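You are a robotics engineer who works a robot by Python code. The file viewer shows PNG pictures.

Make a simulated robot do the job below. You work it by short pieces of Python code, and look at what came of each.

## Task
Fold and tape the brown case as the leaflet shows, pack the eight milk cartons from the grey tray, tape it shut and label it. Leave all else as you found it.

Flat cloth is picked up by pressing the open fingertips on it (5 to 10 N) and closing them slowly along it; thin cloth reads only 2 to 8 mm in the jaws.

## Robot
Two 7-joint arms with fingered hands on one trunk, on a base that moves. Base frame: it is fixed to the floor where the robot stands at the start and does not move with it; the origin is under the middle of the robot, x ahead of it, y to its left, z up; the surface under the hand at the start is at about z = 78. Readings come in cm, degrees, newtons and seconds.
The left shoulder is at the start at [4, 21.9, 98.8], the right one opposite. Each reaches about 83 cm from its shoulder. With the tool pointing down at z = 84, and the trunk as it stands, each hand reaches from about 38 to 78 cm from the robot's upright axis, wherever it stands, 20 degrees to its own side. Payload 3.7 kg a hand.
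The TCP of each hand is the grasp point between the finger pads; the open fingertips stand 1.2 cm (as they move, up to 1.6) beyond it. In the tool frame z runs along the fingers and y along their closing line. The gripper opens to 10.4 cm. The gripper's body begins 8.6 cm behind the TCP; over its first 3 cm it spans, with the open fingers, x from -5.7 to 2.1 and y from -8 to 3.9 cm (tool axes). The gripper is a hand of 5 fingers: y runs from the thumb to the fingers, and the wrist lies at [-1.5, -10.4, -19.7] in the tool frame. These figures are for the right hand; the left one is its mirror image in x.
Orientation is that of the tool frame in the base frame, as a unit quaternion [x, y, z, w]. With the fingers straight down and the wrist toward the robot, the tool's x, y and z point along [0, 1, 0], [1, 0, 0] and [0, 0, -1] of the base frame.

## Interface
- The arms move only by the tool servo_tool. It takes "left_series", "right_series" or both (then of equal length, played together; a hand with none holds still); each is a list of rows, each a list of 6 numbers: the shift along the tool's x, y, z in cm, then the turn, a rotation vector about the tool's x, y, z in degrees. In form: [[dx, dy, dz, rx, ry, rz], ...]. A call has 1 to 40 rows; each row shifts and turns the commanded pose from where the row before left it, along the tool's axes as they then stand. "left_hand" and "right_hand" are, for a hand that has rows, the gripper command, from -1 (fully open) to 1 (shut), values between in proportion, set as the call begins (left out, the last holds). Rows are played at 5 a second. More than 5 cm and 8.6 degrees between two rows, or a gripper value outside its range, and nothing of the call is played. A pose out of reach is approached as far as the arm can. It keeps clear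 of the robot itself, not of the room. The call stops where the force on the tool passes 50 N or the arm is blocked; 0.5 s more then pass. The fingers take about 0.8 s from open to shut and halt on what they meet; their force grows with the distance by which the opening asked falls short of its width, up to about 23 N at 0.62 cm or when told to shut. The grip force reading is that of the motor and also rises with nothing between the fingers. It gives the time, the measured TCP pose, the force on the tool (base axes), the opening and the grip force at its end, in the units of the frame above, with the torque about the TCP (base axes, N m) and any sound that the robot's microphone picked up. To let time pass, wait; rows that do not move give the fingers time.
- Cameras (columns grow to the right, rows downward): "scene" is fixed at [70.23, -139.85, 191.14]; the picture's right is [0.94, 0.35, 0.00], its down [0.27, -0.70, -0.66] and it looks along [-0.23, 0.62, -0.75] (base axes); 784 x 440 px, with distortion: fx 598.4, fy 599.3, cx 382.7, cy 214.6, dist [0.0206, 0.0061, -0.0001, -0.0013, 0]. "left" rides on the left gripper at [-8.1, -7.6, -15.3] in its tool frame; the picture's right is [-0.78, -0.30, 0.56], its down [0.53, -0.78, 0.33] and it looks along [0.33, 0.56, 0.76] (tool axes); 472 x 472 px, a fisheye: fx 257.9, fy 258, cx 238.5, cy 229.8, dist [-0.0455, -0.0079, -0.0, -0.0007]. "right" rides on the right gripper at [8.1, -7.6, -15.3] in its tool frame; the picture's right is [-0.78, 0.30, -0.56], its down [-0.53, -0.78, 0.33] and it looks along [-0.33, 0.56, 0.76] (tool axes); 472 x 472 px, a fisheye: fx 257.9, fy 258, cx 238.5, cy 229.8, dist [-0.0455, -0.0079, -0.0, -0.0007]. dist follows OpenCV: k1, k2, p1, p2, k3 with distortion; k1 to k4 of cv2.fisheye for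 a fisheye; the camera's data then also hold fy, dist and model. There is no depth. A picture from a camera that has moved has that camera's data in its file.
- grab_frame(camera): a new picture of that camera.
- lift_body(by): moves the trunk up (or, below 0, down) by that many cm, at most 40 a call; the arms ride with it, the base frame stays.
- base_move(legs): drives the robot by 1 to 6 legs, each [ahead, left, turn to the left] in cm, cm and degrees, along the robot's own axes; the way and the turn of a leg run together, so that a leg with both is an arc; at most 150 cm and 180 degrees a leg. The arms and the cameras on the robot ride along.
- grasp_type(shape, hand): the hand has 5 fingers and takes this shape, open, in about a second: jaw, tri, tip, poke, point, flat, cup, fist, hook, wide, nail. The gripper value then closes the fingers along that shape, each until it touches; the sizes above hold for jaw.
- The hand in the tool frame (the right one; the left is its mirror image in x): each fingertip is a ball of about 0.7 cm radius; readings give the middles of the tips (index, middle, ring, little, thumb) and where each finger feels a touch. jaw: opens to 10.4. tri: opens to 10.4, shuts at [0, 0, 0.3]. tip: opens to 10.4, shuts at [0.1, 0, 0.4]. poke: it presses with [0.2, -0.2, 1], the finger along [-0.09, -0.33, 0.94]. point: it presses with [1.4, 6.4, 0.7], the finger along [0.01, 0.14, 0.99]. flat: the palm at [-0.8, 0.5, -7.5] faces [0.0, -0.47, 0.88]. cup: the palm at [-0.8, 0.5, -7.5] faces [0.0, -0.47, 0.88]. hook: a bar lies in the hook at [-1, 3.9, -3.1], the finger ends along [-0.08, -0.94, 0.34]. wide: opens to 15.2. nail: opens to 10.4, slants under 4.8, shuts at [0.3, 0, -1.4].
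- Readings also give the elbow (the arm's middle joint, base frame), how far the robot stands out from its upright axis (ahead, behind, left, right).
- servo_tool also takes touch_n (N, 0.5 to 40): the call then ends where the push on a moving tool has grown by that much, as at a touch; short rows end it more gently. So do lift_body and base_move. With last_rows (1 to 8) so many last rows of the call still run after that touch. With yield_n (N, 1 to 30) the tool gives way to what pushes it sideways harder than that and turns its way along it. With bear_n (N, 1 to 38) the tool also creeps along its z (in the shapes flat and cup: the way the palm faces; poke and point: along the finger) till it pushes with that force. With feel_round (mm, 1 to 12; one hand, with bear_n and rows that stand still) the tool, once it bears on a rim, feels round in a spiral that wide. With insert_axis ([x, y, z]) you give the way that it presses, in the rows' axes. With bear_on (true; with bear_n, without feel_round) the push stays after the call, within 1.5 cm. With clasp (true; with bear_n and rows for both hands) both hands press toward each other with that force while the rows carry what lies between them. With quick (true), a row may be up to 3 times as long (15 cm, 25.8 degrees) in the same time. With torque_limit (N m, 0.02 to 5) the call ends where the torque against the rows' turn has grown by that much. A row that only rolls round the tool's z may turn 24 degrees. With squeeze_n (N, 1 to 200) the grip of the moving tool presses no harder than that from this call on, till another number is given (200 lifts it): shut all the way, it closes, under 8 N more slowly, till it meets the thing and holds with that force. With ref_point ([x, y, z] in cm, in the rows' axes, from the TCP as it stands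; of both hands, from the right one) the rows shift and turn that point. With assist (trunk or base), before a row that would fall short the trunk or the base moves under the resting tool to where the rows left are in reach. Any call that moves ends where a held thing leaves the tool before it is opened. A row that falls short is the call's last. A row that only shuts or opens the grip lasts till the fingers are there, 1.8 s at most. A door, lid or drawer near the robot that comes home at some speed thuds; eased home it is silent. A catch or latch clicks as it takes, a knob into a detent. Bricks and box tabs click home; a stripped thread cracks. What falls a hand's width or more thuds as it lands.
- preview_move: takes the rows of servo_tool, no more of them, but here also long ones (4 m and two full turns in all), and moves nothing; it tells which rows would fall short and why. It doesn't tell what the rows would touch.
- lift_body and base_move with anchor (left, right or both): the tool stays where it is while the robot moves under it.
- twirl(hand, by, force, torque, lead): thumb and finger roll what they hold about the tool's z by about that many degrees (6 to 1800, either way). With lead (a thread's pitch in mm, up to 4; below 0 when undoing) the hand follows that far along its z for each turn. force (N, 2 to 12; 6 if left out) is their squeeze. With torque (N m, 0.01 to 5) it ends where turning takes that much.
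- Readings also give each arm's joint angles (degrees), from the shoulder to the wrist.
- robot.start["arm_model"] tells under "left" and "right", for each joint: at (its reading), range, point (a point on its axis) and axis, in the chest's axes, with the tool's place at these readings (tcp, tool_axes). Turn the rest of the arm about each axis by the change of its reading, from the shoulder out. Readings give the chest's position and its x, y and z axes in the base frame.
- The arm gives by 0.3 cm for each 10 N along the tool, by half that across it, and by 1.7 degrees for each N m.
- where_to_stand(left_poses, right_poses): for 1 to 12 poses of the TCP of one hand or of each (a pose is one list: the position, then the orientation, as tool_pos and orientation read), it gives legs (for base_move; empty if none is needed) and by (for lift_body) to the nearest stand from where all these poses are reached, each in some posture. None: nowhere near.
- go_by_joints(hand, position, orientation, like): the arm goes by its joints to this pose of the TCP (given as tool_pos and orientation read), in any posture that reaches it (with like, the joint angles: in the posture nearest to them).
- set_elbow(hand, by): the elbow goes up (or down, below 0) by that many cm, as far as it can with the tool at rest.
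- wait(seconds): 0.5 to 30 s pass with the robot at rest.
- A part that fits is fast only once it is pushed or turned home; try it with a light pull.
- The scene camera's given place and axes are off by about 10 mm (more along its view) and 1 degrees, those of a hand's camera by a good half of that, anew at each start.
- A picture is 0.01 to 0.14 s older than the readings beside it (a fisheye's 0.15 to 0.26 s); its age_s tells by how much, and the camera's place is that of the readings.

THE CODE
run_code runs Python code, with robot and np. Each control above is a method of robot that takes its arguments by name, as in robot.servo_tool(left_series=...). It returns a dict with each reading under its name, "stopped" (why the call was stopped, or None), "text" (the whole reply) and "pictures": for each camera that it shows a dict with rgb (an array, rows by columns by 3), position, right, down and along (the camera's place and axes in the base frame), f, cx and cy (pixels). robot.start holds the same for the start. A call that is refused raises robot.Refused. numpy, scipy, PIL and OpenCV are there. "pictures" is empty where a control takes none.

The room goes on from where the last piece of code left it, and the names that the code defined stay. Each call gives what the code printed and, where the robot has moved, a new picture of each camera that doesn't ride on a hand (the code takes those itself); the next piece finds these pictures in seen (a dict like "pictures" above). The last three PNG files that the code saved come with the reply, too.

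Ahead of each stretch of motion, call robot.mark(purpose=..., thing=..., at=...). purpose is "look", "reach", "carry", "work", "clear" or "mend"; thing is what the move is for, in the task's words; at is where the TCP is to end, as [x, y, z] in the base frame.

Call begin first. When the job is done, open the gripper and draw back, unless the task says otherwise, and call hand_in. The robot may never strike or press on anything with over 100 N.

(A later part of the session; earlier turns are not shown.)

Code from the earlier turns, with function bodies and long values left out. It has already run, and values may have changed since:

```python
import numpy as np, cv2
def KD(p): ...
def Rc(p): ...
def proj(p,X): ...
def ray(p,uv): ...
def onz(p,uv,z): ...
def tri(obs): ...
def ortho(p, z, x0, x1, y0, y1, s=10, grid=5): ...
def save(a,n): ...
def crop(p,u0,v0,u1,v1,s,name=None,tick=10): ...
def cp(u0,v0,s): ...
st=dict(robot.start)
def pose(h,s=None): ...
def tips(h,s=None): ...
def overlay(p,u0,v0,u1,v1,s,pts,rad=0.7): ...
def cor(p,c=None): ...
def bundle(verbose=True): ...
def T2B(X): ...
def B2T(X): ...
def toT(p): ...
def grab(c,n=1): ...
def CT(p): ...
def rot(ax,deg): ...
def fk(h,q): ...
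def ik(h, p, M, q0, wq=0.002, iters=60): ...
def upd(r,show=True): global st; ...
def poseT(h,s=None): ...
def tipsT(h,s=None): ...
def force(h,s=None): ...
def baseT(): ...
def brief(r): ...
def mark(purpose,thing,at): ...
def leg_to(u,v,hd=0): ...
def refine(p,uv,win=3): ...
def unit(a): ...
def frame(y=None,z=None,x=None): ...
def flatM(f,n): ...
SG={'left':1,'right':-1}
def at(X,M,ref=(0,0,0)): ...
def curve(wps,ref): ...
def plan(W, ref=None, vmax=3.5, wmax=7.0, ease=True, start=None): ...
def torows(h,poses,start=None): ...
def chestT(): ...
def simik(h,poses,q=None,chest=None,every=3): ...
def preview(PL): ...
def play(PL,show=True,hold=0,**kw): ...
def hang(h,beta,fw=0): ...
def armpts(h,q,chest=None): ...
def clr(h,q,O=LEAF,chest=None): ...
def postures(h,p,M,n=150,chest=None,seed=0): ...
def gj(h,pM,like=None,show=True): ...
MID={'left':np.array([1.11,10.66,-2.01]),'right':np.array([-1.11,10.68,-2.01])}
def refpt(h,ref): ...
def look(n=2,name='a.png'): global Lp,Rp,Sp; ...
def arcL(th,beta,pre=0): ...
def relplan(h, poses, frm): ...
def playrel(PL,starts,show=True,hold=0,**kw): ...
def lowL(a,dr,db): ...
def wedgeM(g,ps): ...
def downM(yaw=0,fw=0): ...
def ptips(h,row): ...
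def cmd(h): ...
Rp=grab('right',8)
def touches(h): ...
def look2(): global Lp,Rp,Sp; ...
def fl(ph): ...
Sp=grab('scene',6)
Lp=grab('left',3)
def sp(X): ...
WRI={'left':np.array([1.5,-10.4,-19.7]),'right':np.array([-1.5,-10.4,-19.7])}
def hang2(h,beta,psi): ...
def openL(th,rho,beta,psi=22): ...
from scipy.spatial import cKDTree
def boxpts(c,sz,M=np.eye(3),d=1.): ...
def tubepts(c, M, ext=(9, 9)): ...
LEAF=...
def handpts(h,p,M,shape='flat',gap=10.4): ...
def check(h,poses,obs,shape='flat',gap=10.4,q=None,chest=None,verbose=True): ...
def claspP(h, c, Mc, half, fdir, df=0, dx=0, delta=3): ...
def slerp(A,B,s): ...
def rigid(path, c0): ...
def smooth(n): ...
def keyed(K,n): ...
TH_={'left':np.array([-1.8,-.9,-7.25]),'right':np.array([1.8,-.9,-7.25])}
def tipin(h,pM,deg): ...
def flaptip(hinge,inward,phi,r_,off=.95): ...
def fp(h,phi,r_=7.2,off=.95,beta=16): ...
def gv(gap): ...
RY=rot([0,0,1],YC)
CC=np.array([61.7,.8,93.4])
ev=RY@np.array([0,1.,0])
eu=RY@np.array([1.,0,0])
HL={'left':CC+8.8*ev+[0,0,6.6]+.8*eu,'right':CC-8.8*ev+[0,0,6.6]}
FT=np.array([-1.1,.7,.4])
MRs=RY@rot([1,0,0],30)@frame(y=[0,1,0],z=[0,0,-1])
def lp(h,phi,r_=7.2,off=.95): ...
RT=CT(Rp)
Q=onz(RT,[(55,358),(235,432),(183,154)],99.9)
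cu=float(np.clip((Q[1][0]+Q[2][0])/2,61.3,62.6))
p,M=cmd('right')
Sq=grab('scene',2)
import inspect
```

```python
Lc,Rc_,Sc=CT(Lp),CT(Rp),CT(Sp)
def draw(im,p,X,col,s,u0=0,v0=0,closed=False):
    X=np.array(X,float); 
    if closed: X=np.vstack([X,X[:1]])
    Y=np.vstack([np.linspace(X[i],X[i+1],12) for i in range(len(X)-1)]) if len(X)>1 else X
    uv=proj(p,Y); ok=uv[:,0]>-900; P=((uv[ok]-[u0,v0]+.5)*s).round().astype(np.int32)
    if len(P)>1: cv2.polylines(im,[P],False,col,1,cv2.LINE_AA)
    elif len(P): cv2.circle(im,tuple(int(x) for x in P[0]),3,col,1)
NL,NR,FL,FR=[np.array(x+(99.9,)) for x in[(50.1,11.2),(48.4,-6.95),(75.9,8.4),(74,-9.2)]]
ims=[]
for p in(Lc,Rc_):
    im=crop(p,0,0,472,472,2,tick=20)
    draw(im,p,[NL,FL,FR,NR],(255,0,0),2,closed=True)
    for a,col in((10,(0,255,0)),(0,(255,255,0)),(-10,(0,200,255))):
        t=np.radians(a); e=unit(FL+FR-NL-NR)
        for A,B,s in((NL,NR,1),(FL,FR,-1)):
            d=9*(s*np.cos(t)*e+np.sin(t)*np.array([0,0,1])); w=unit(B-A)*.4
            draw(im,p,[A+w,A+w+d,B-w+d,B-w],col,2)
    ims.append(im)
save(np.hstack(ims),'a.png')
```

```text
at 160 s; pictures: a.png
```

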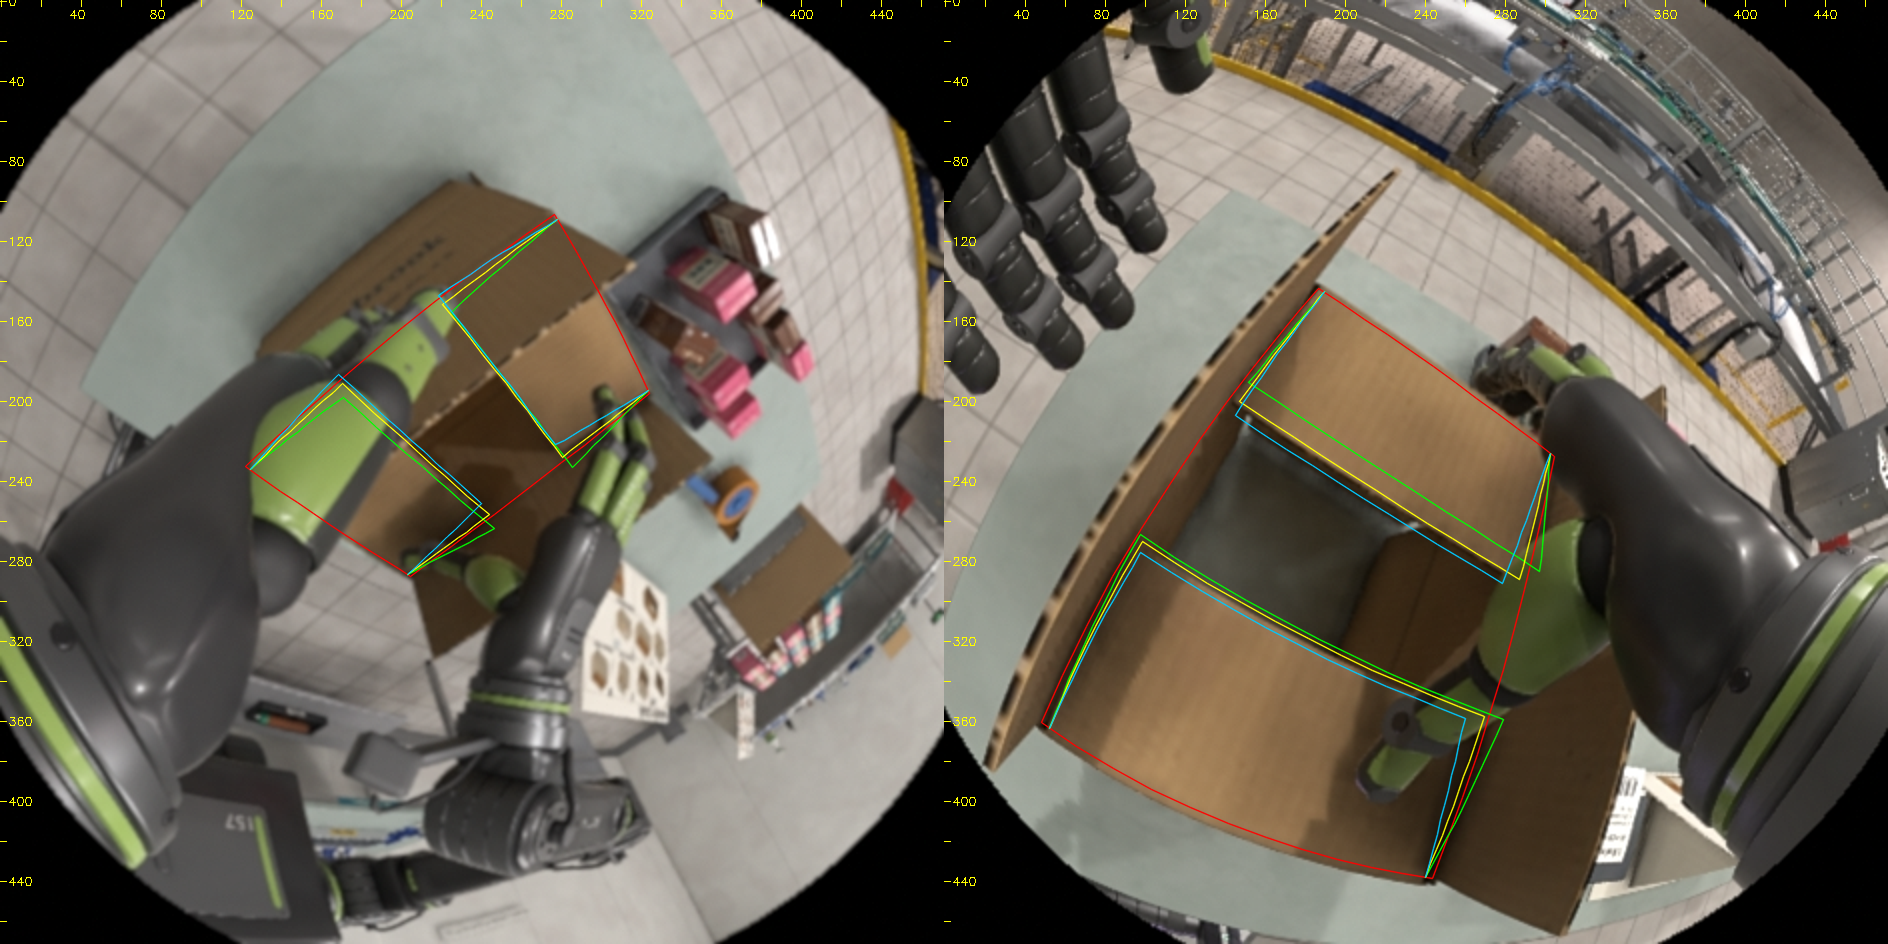

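```python
print('L far tip',tri([(Rc_,(227,86)),(Lc,(317,133)),(Sc,(572.5,85.5))]))
print('L near tip',tri([(Rc_,(22,385)),(Sc,(506,47))]))
print('R far tip',tri([(Rc_,(360,193)),(Lc,(355,228)),(Sc,(522,117))]))
print('R near tip',tri([(Rc_,(311,467)),(Lc,(216,328)),(Sc,(438.5,65.5))]))
print('FL',tri([(Rc_,(187,142)),(Lc,(276,105)),(Sc,(565,118))]))
print('FR',tri([(Lc,(323,195)),(Sc,(514,152))]))
print('NR',tri([(Rc_,(245,441)),(Lc,(204,286)),(Sc,(432.5,96))]))
print('NL',onz(Rc_,(47,364),99.9))
print(cmd('left'),cmd('right'))
```

```text
L far tip (array([ 75.41,   8.05, 109.23]), [0.04, 0.11, 0.12])
L near tip (array([ 52.54,  11.4 , 108.54]), [2.62, 2.62])
R far tip (array([ 73.63,  -8.62, 109.18]), [0.21, 0.2, 0.07])
R near tip (array([ 48.69,  -6.33, 109.03]), [0.34, 0.18, 0.27])
FL (array([ 75.95,   8.54, 100.  ]), [0.11, 0.11, 0.04])
FR (array([73.91, -9.07, 99.7 ]), [0.04, 0.04])
NR (array([ 48.36,  -6.8 , 100.07]), [0.29, 0.33, 0.1])
NL [[49.78 11.21 99.9 ]]
(array([ 62.65,   9.66, 117.24]), array([[-0.99,  0.17,  0.02],
       [ 0.01,  0.2 , -0.98],
       [-0.17, -0.96, -0.2 ]])) (array([ 62.15,  -0.12, 104.01]), array([[ 0.06,  1.  ,  0.  ],
       [ 1.  , -0.06,  0.07],
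       [ 0.07,  0.  , -1.  ]]))
at 160 s; pictures: scene
```

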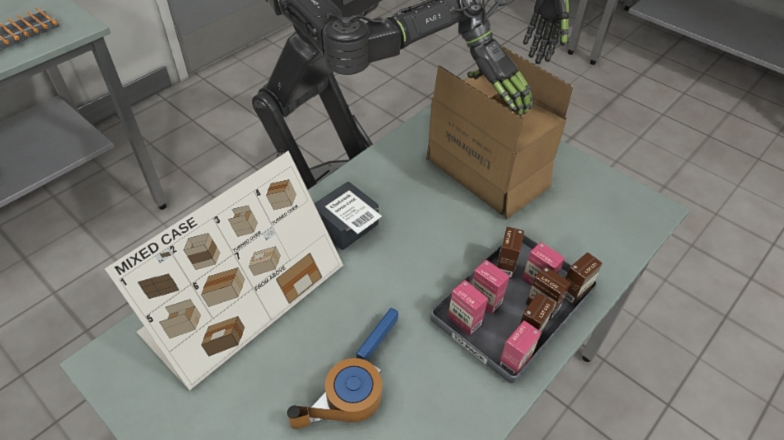

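```python
CY=-5.4; RY=rot([0,0,1],CY); eu=RY[:,0].copy(); ev=RY[:,1].copy(); CT0=np.array([62.0,.97,100.])
HL={'left':CT0+8.95*ev,'right':CT0-8.95*ev}
Z=np.array([0,0,1.])
def tipsTool(h):
    return np.array(st[h+'_fingertips'],float)
TR=tipsTool('right'); print(TR)
def rp(phi,r_=7.2,off=.9,th=22):
    M=RY@rot([1,0,0],th)@downM(0); t=np.radians(phi); n=-np.cos(t)*ev+np.sin(t)*Z
    p,M=at(flaptip(HL['right'],ev,phi,r_,0),M,(.3,0,-1.5))
    d=((p+TR@M.T-HL['right'])@n).min()
    return p+(off-d)*n,M
p0,M0=cmd('right')
WR=[(p0+[0,-.3,3.5],slerp(M0,rp(0)[1],.2)),(p0+[0,-3,7.6],slerp(M0,rp(0)[1],.6)),(rp(0,7.2,3)[0]+[0,1.5,5.3],rp(0)[1]),rp(0,7.2,2.6)]
PA=plan({'right':WR},vmax=3.2)
def flapPts(h,phi):
    return np.array([flaptip(HL[h]+a*eu,-SG[h]*ev,phi,r_,0) for a in np.linspace(-13,13,27) for r_ in np.linspace(0,9.1,10)])
for p,M in PA['right']:
    X=p+TR@M.T; print(p.round(1),(cKDTree(flapPts('right',3)).query(X)[0]).round(1))
q=check('right',PA['right'],{'leaf':LEAF,'flapR':flapPts('right',3),'flapL':flapPts('left',2)},'jaw',15.2)
phis=[0,15,30,45,60,75,88]
RP=[rp(f,7.2-f/90*.7,.9,22-f/90*4) for f in phis]; LP=[lp('left',f,7.2-f/90*.7,1.0) for f in phis]
check('right',RP,{'leaf':LEAF},'jaw',15.2,q=q); check('left',LP,{})
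for a,b in zip(RP,LP):
    X,r1=handpts('right',*a,'jaw',15.2); Y,r2=handpts('left',*b,'flat')
    print((np.linalg.norm(X[:,None]-Y[None],axis=2)-r1[:,None]-r2[None]).min().round(1),a[0].round(1),b[0].round(1))
```

```text
[[ 0.53  8.26 -1.46]
 [-1.07  8.39 -1.4 ]
 [-2.68  8.25 -1.75]
 [-4.69  7.79 -3.86]
 [-0.01 -8.31 -1.54]]
[ 62.2  -0.2 105.6] [8.1 6.5 4.9 2.6 7. ]
[ 62.2  -0.6 108.4] [7.4 5.8 4.2 3.1 6.5]
[ 62.2  -2.2 111.1] [6.7 5.2 4.  4.8 6. ]
[ 61.8  -5.2 111.5] [4.7 3.6 3.4 5.7 4.3]
[ 61.1  -8.3 111.3] [3.8 3.9 4.9 7.7 3.9]
[ 60.9 -10.1 109.2] [3.2 4.3 5.9 8.7 3.6]
[ 60.9 -10.4 106.8] [3.  4.5 6.  8.8 3.5]
[ 60.9 -10.5 105.7] [3.  4.4 6.  8.7 3.5]
right n 8 ik err 0.0 margin 29 q [ 84  53 -82 115  57 -65  85] el [ 36. -44. 121.] {'hand-flapR': (0.9, 3)}
right n 7 ik err 0.0 margin 30 q [ 81  35 -87 107  46 -70  94] el [ 42. -36. 119.] {}
left n 7 ik err 0.0 margin 38 q [ 81  27 -72  83 103 -67 131] el [ 38.  37. 119.] {}
18.8 [ 61.1  -8.8 105.7] [ 62.2   6.7 117.3]
15.3 [ 61.3  -6.9 105.6] [ 62.    4.9 117.2]
12.1 [ 61.4  -5.2 105.1] [ 61.8   3.1 116.6]
9.1 [ 61.6  -3.6 104.1] [ 61.7   1.6 115.6]
6.7 [ 61.7  -2.4 102.7] [ 61.6   0.4 114.3]
5.2 [ 61.8  -1.7 101.2] [ 61.5  -0.4 112.7]
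4.4 [ 61.8  -1.3 100.2] [ 61.5  -0.7 111.3]
at 160 s; pictures: none, as the robot has not moved
```

```python
WR=[(p0+[0,-.2,3.8],slerp(M0,rp(0)[1],.2)),(p0+[0,-3,8.2],slerp(M0,rp(0)[1],.6)),(rp(0,7.2,3)[0]+[0,1.5,5.6],rp(0)[1]),rp(0,7.2,2.0)]
pl0=cmd('left'); pl1=lp('left',0,7.2,2.2)
WL=[(pl0[0]+(pl1[0]-pl0[0])*s,slerp(pl0[1],pl1[1],s)) for s in(.25,.5,.75,1)]
PA=plan({'right':WR,'left':WL},vmax=3.2)
mark('reach','long bottom flaps of the case',WR[-1][0])
play(PA,show=False)
print(st['stopped'],force('left').round(1),force('right').round(1))
if not st['stopped']:
    phis=[0,12,24,36,48]
    PB=plan({'right':[rp(f,7.2-f/90*.7,.9,22-f/90*4) for f in phis],'left':[lp('left',f,7.2-f/90*.7,1.0) for f in phis]},vmax=1.)
    mark('work','long bottom flaps of the case',PB['right'][-1][0])
    play(PB,touch_n=8)
look(2); save(crop(Sp,390,20,610,250,5),'c.png')
```

```text
None [0.2 0.2 0.1] [-0.8  0.   0.6]
t 166.5 stopped: None
  left p [ 61.87   1.66 115.56] y [ 0.17  0.22 -0.96] z [-0.01 -0.98 -0.22] F [-0.32  5.18  2.7 ] T [ 0.65 -0.08  0.04] gap 9.62 gf 0.1 q [ 84  29 -69  82 105 -73 131] el [ 38.  38. 121.]
  right p [ 61.71  -3.7  104.14] y [ 1.  -0.1  0. ] z [ 0.03  0.34 -0.94] F [ 0.6  -5.06  2.8 ] T [ 0.05  0.06 -0.05] gap 15.2 gf 0.0 q [ 82  39 -82 110  50 -72  91] el [ 40. -38. 120.]
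  | left_touch: [-, [1.17, 10.98, -1.61], -, -, -]
  | right_touch: [[1.15, 8.63, -0.88], -, -, -, [0.2, -8.38, -0.93]]
  | left joints allow a turn about the tool's z of: [80.0, -70.0]
  | right joints allow a turn about the tool's z of: [110.0, -50.0]
  | stops so far: 1
at 167 s; pictures: scene, a.png, c.png
```

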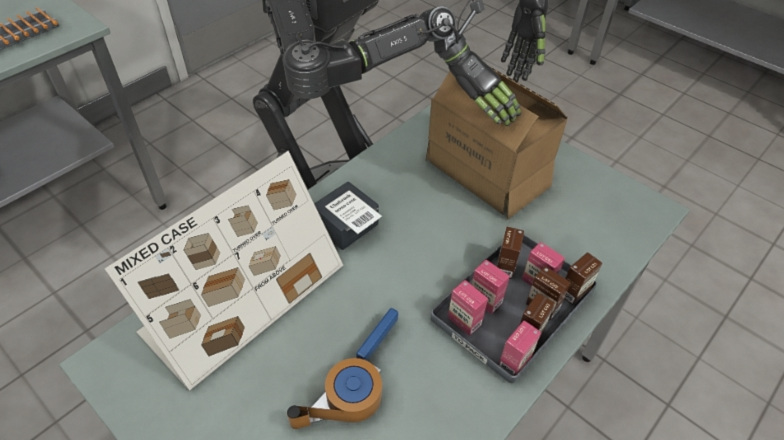

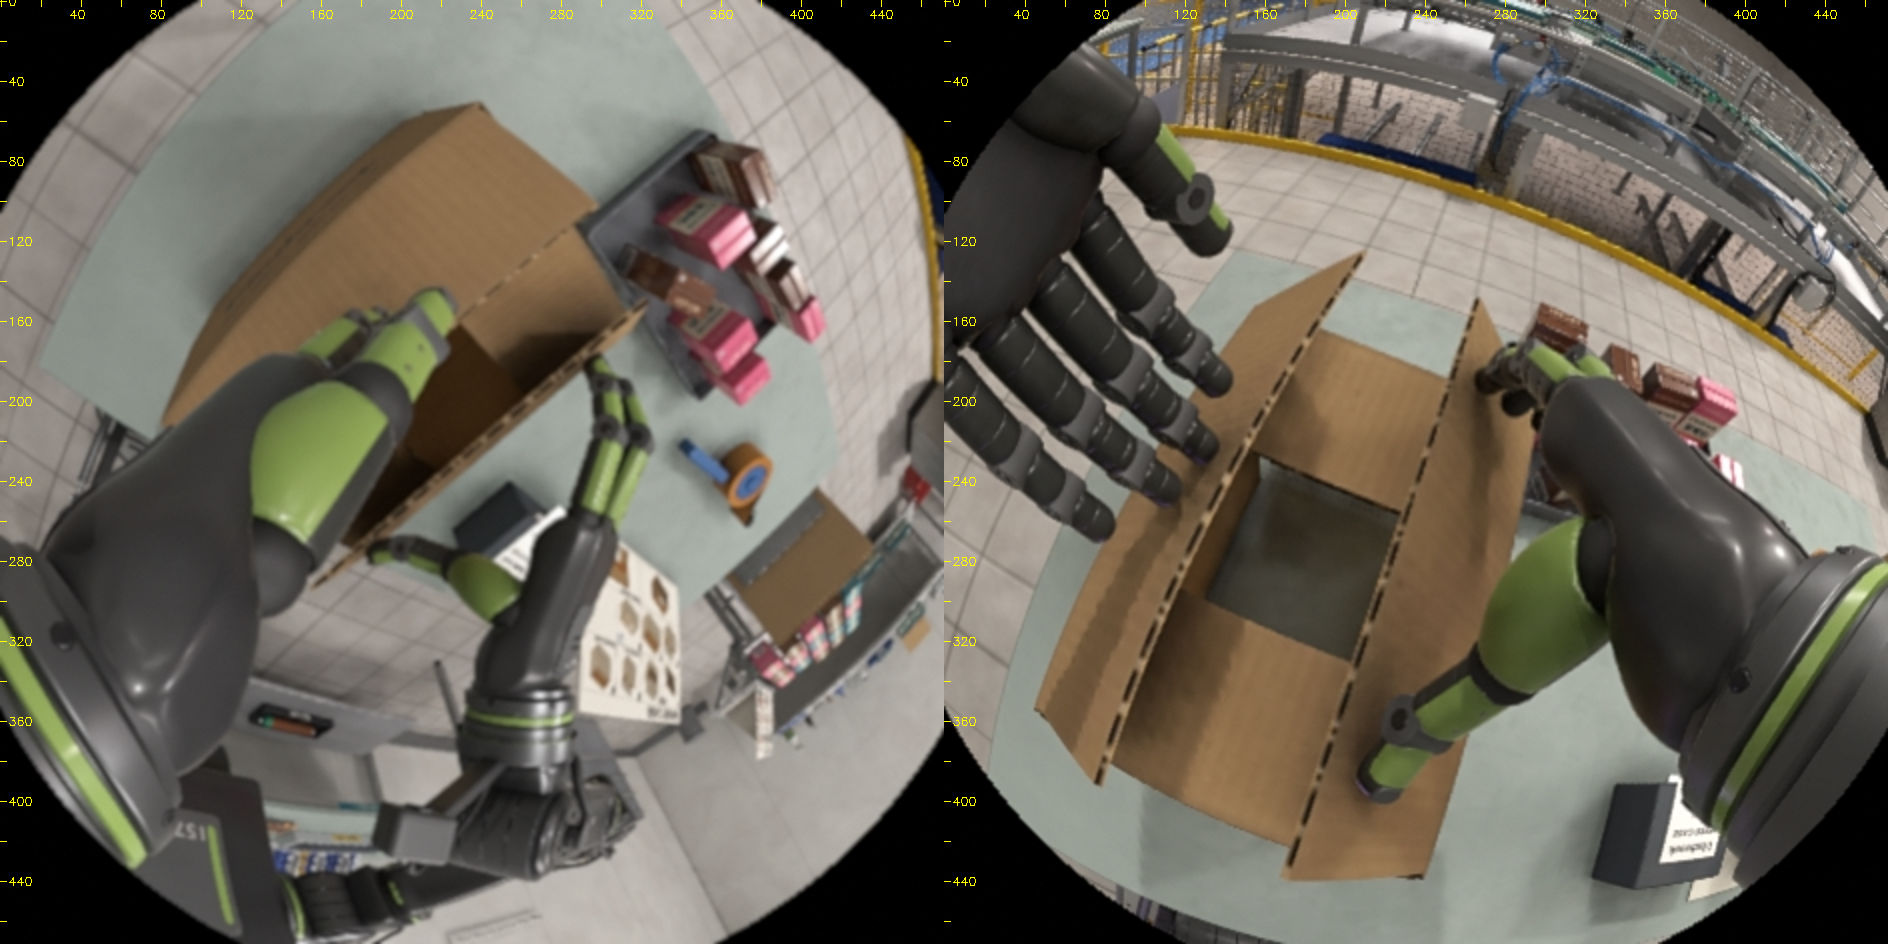

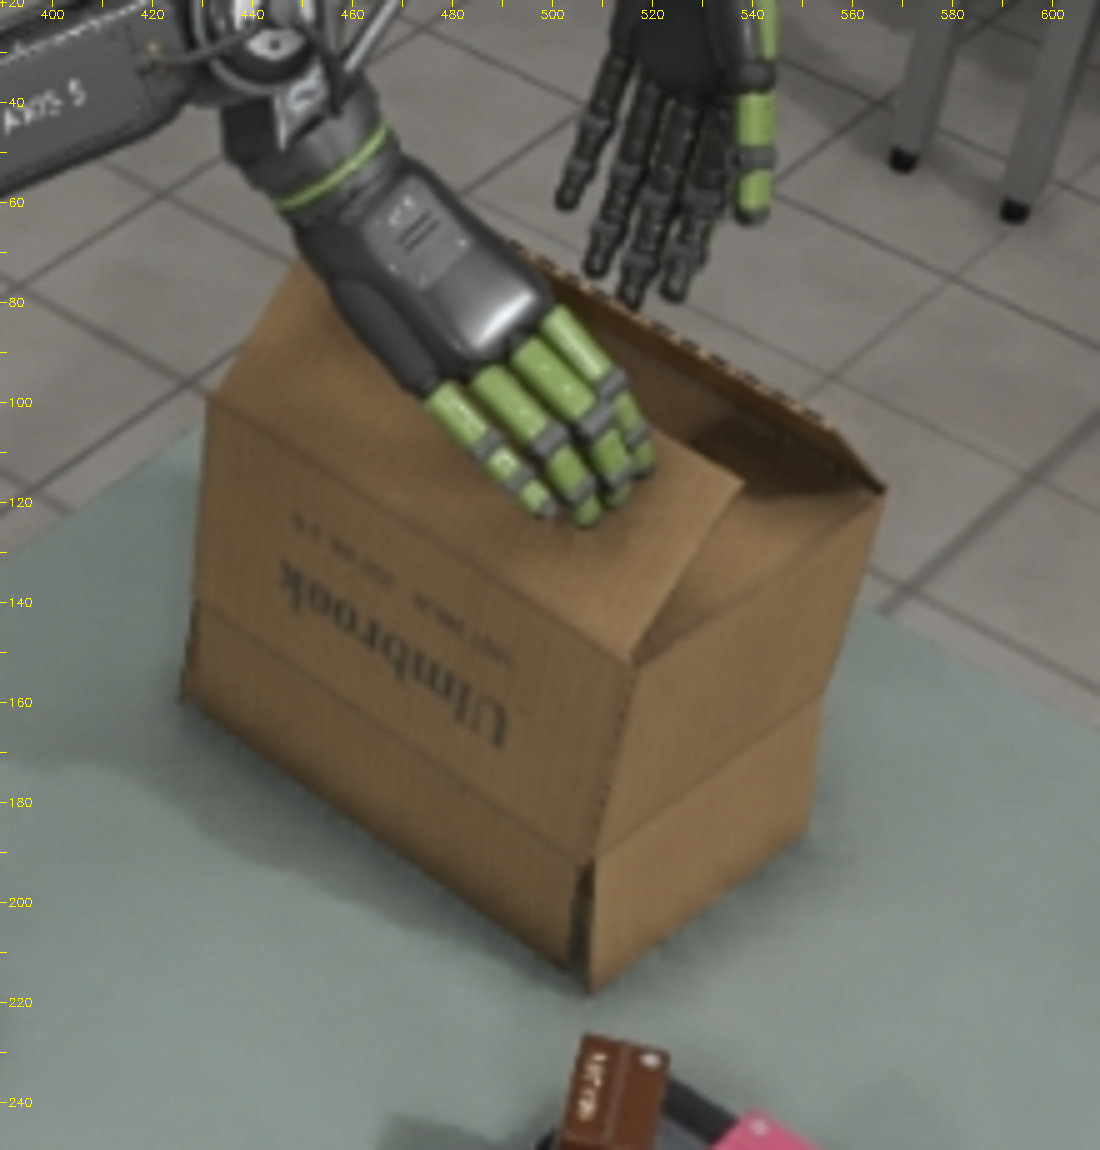

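```python
phis=[60,72,82,90]
PB=plan({'right':[rp(f,7.2-f/90*.7,.85,22-f/90*4) for f in phis],'left':[lp('left',f,7.2-f/90*.7,.9) for f in phis]},vmax=1.)
mark('work','long bottom flaps of the case',PB['right'][-1][0])
play(PB,touch_n=10)
print(touches('left'),touches('right'))
look(2); save(crop(Sp,390,20,610,250,5),'c.png')
```

```text
t 169.1 stopped: None
  left p [ 61.35  -0.6  111.47] y [ 0.18  0.21 -0.96] z [-0.01 -0.98 -0.21] F [1.75 2.03 4.  ] T [ 0.39 -0.17 -0.05] gap 9.62 gf 0.0 q [ 80  27 -70  84 101 -68 131] el [ 38.  37. 119.]
  right p [ 61.87  -1.34 100.62] y [ 1.   -0.1   0.02] z [ 0.04  0.3  -0.95] F [-1.57 -1.96  6.2 ] T [-0.12 -0.41 -0.26] gap 15.19 gf 0.0 q [ 79  34 -85 107  44 -72  94] el [ 42. -36. 118.]
  | left_touch: [-, [1.51, 11.12, -1.56], -, -, -]
  | right_touch: [-, [-1.64, 8.94, -0.71], -, -, [0.04, -8.32, -0.96]]
  | left joints allow a turn about the tool's z of: [210.0, -80.0]
  | right joints allow a turn about the tool's z of: [120.0, -50.0]
  | stops so far: 1
[None, array([ 61.86,   3.31, 100.85]), None, None, None] [None, array([ 70.59,  -3.98, 100.94]), None, None, array([ 53.55,  -0.78, 101.41])]
at 169 s; pictures: scene, a.png, c.png
```

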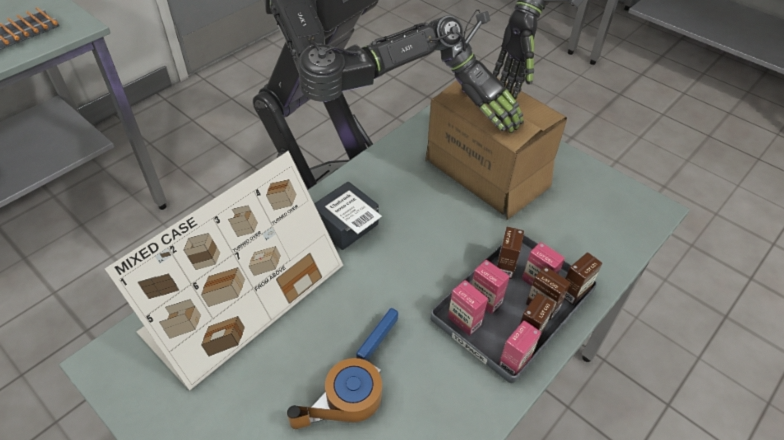

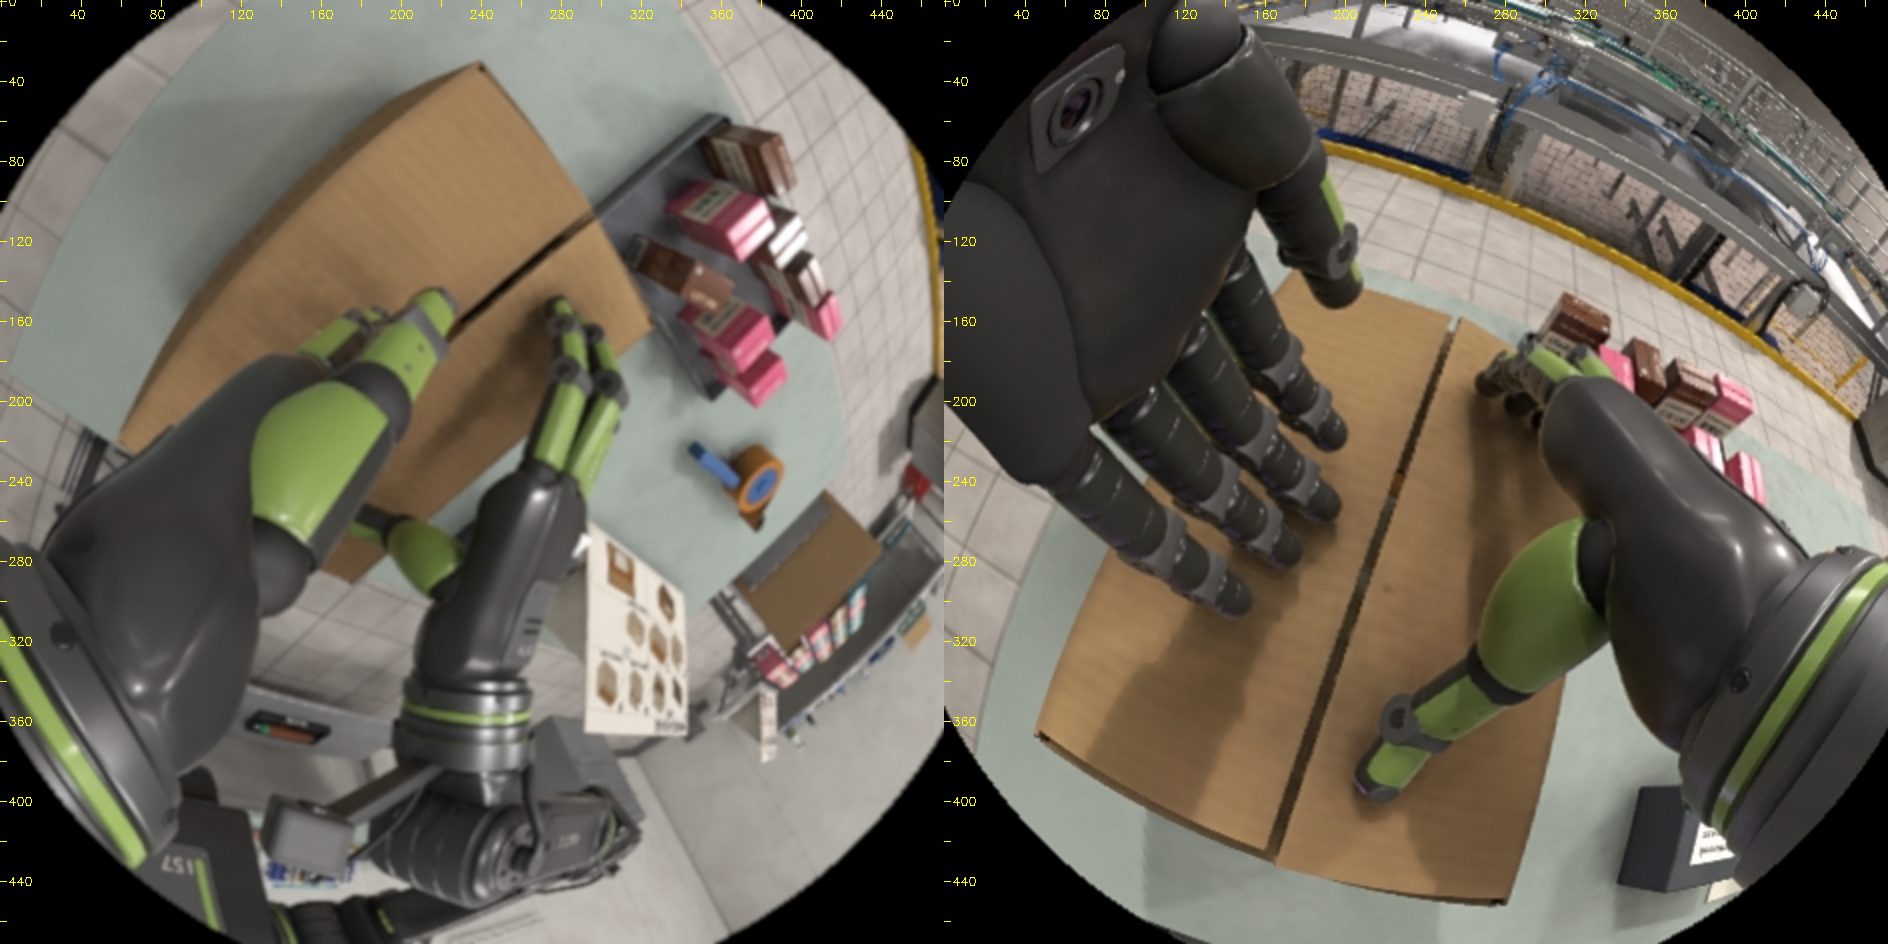

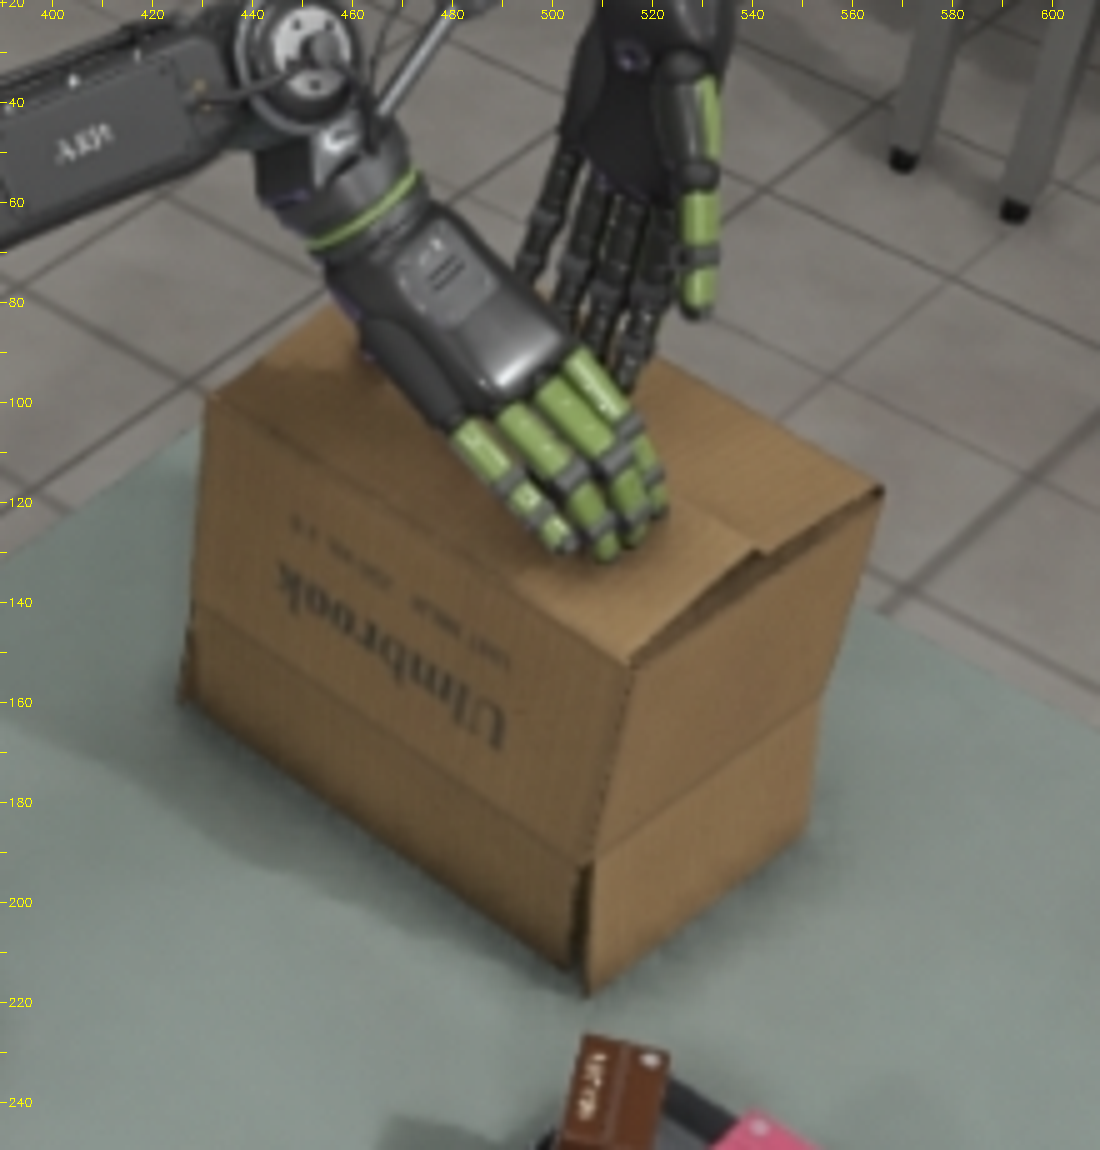

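```python
PB={h:[(cmd(h)[0]-Z*d*(1.25 if h=='right' else 1),cmd(h)[1]) for d in(.25,.5,.7,.9,1.1)] for h in('left','right')}
mark('work','long bottom flaps of the case',PB['right'][-1][0])
play(PB,touch_n=5)
print(touches('left'),touches('right'))
look(2); save(crop(Sp,390,20,610,250,5),'c.png')
```

```text
t 170.9 stopped: stopped in row 5 (left hand): the force on the tool changed by as much as was asked; the commanded pose now lies on the row's line, as far along as the tool got
  left p [ 61.41  -0.78 111.12] y [ 0.18  0.21 -0.96] z [-0.01 -0.98 -0.21] F [ 0.75 -1.53  2.6 ] T [0.04 0.06 0.01] gap 9.62 gf 0.1 q [ 80  27 -72  83 102 -67 131] el [ 38.  37. 120.]
  right p [ 61.91  -1.17 100.27] y [ 0.99 -0.1   0.03] z [ 0.06  0.31 -0.95] F [ 0.84 -0.19  4.5 ] T [-0.09 -0.38  0.03] gap 15.1 gf 0.1 q [ 78  34 -85 107  42 -72  94] el [ 41. -36. 118.]
  | left_touch: [-, [1.55, 11.4, -1.96], -, -, -]
  | right_touch: [-, [-1.46, 8.77, -0.63], -, -, -]
  | left joints allow a turn about the tool's z of: [210.0, -80.0]
  | right joints allow a turn about the tool's z of: [120.0, -50.0]
  | stops so far: 1
  | stopped in row 5 (left hand): the force on the tool changed by as much as was asked; the commanded pose now lies on the row's line, as far along as the tool got
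[None, array([ 61.91,   3.54, 100.29]), None, None, None] [None, array([ 70.47,  -3.62, 100.64]), None, None, None]
at 171 s; pictures: scene, a.png, c.png
```

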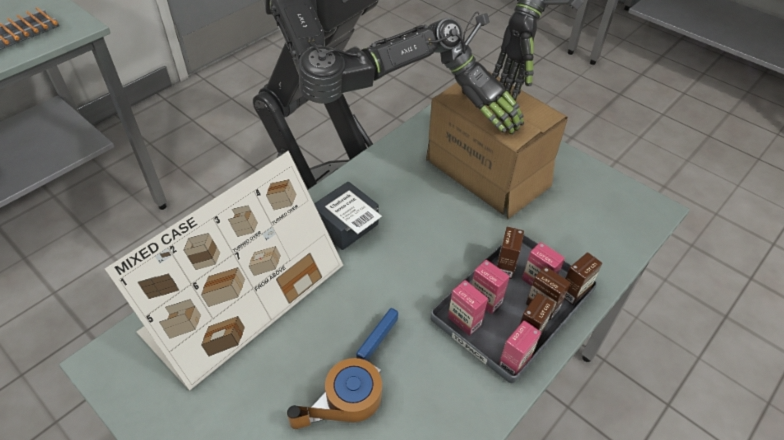

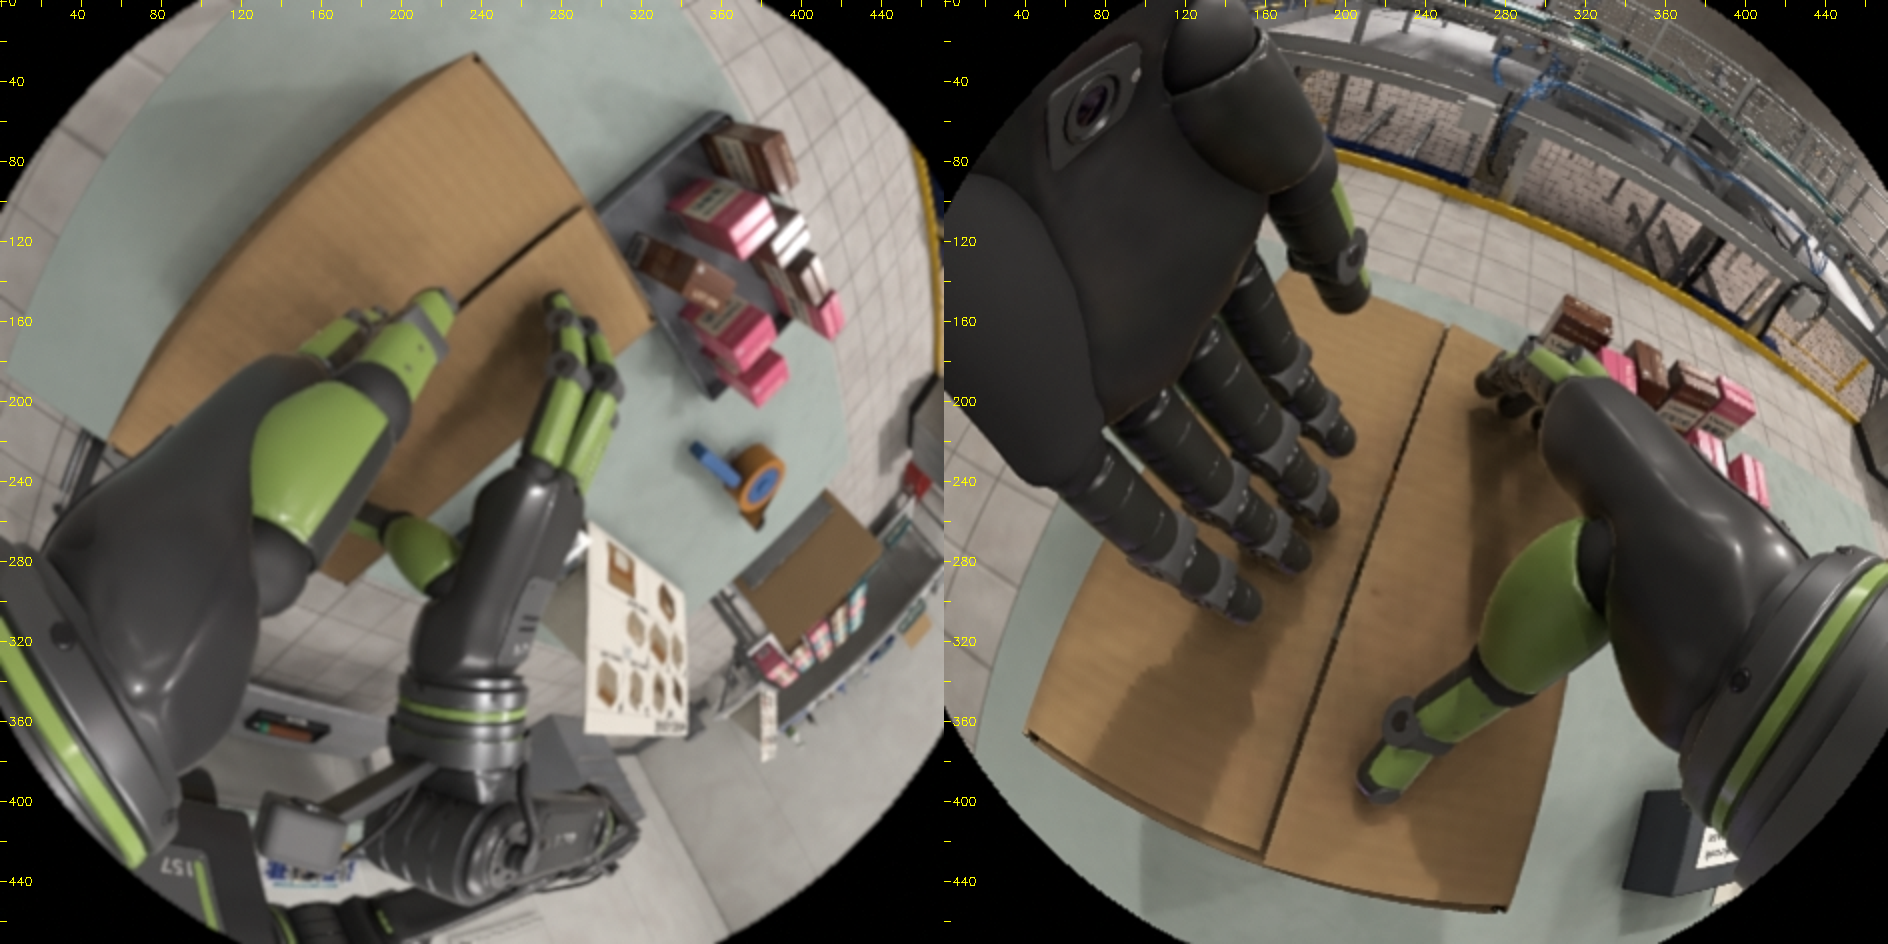

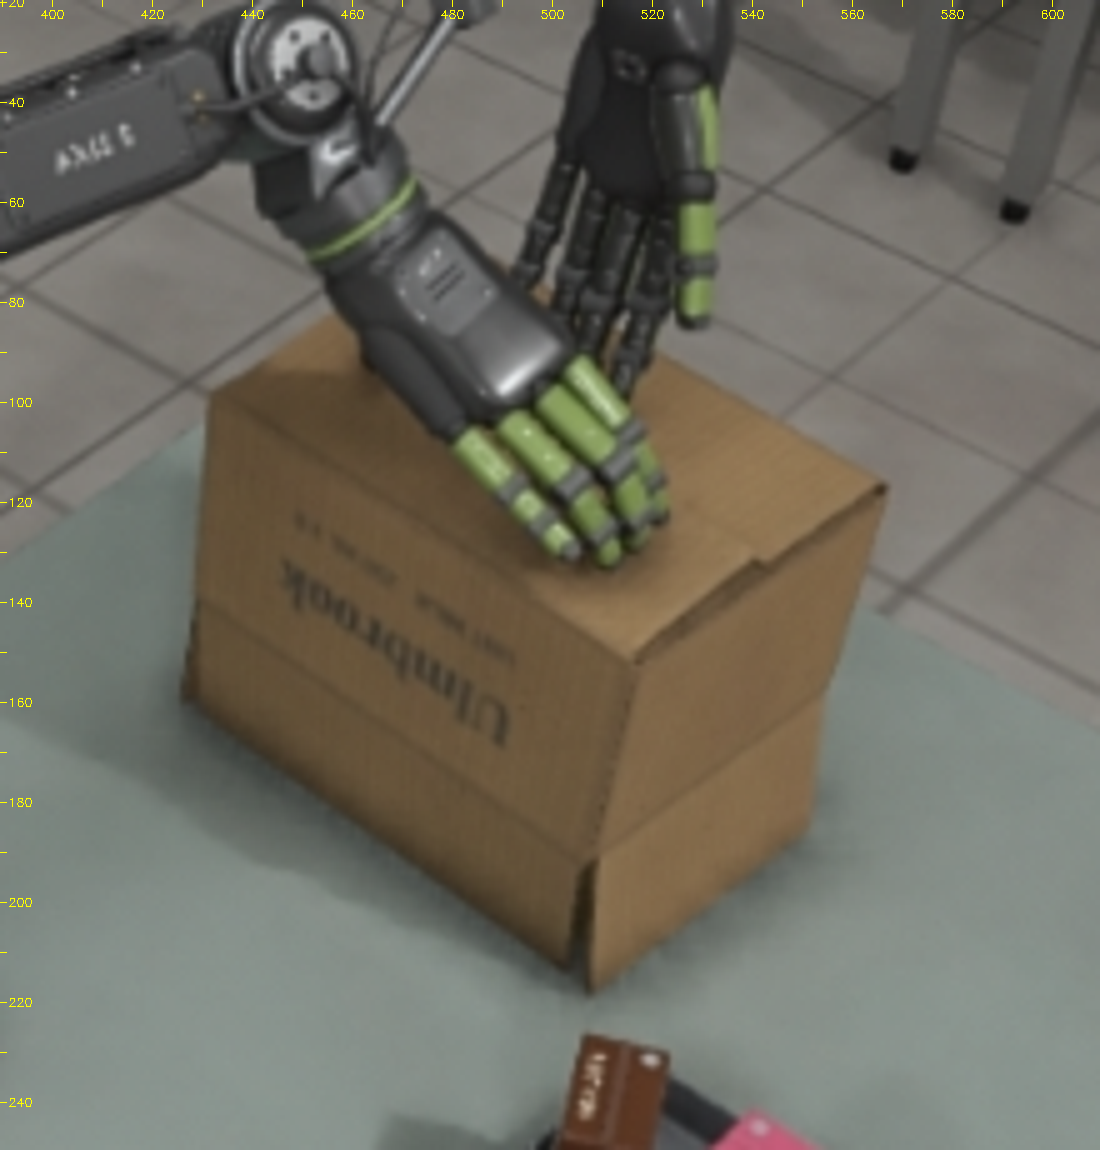

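```python
Sg=grab('scene',16); Sgc=CT(Sg)
crop(Sg,275,295,415,440,9,'a.png')
save(ortho(Sgc,82,60,95,-85,-42,s=25),'b.png')
```

```text
at 171 s; pictures: a.png, b.png
```

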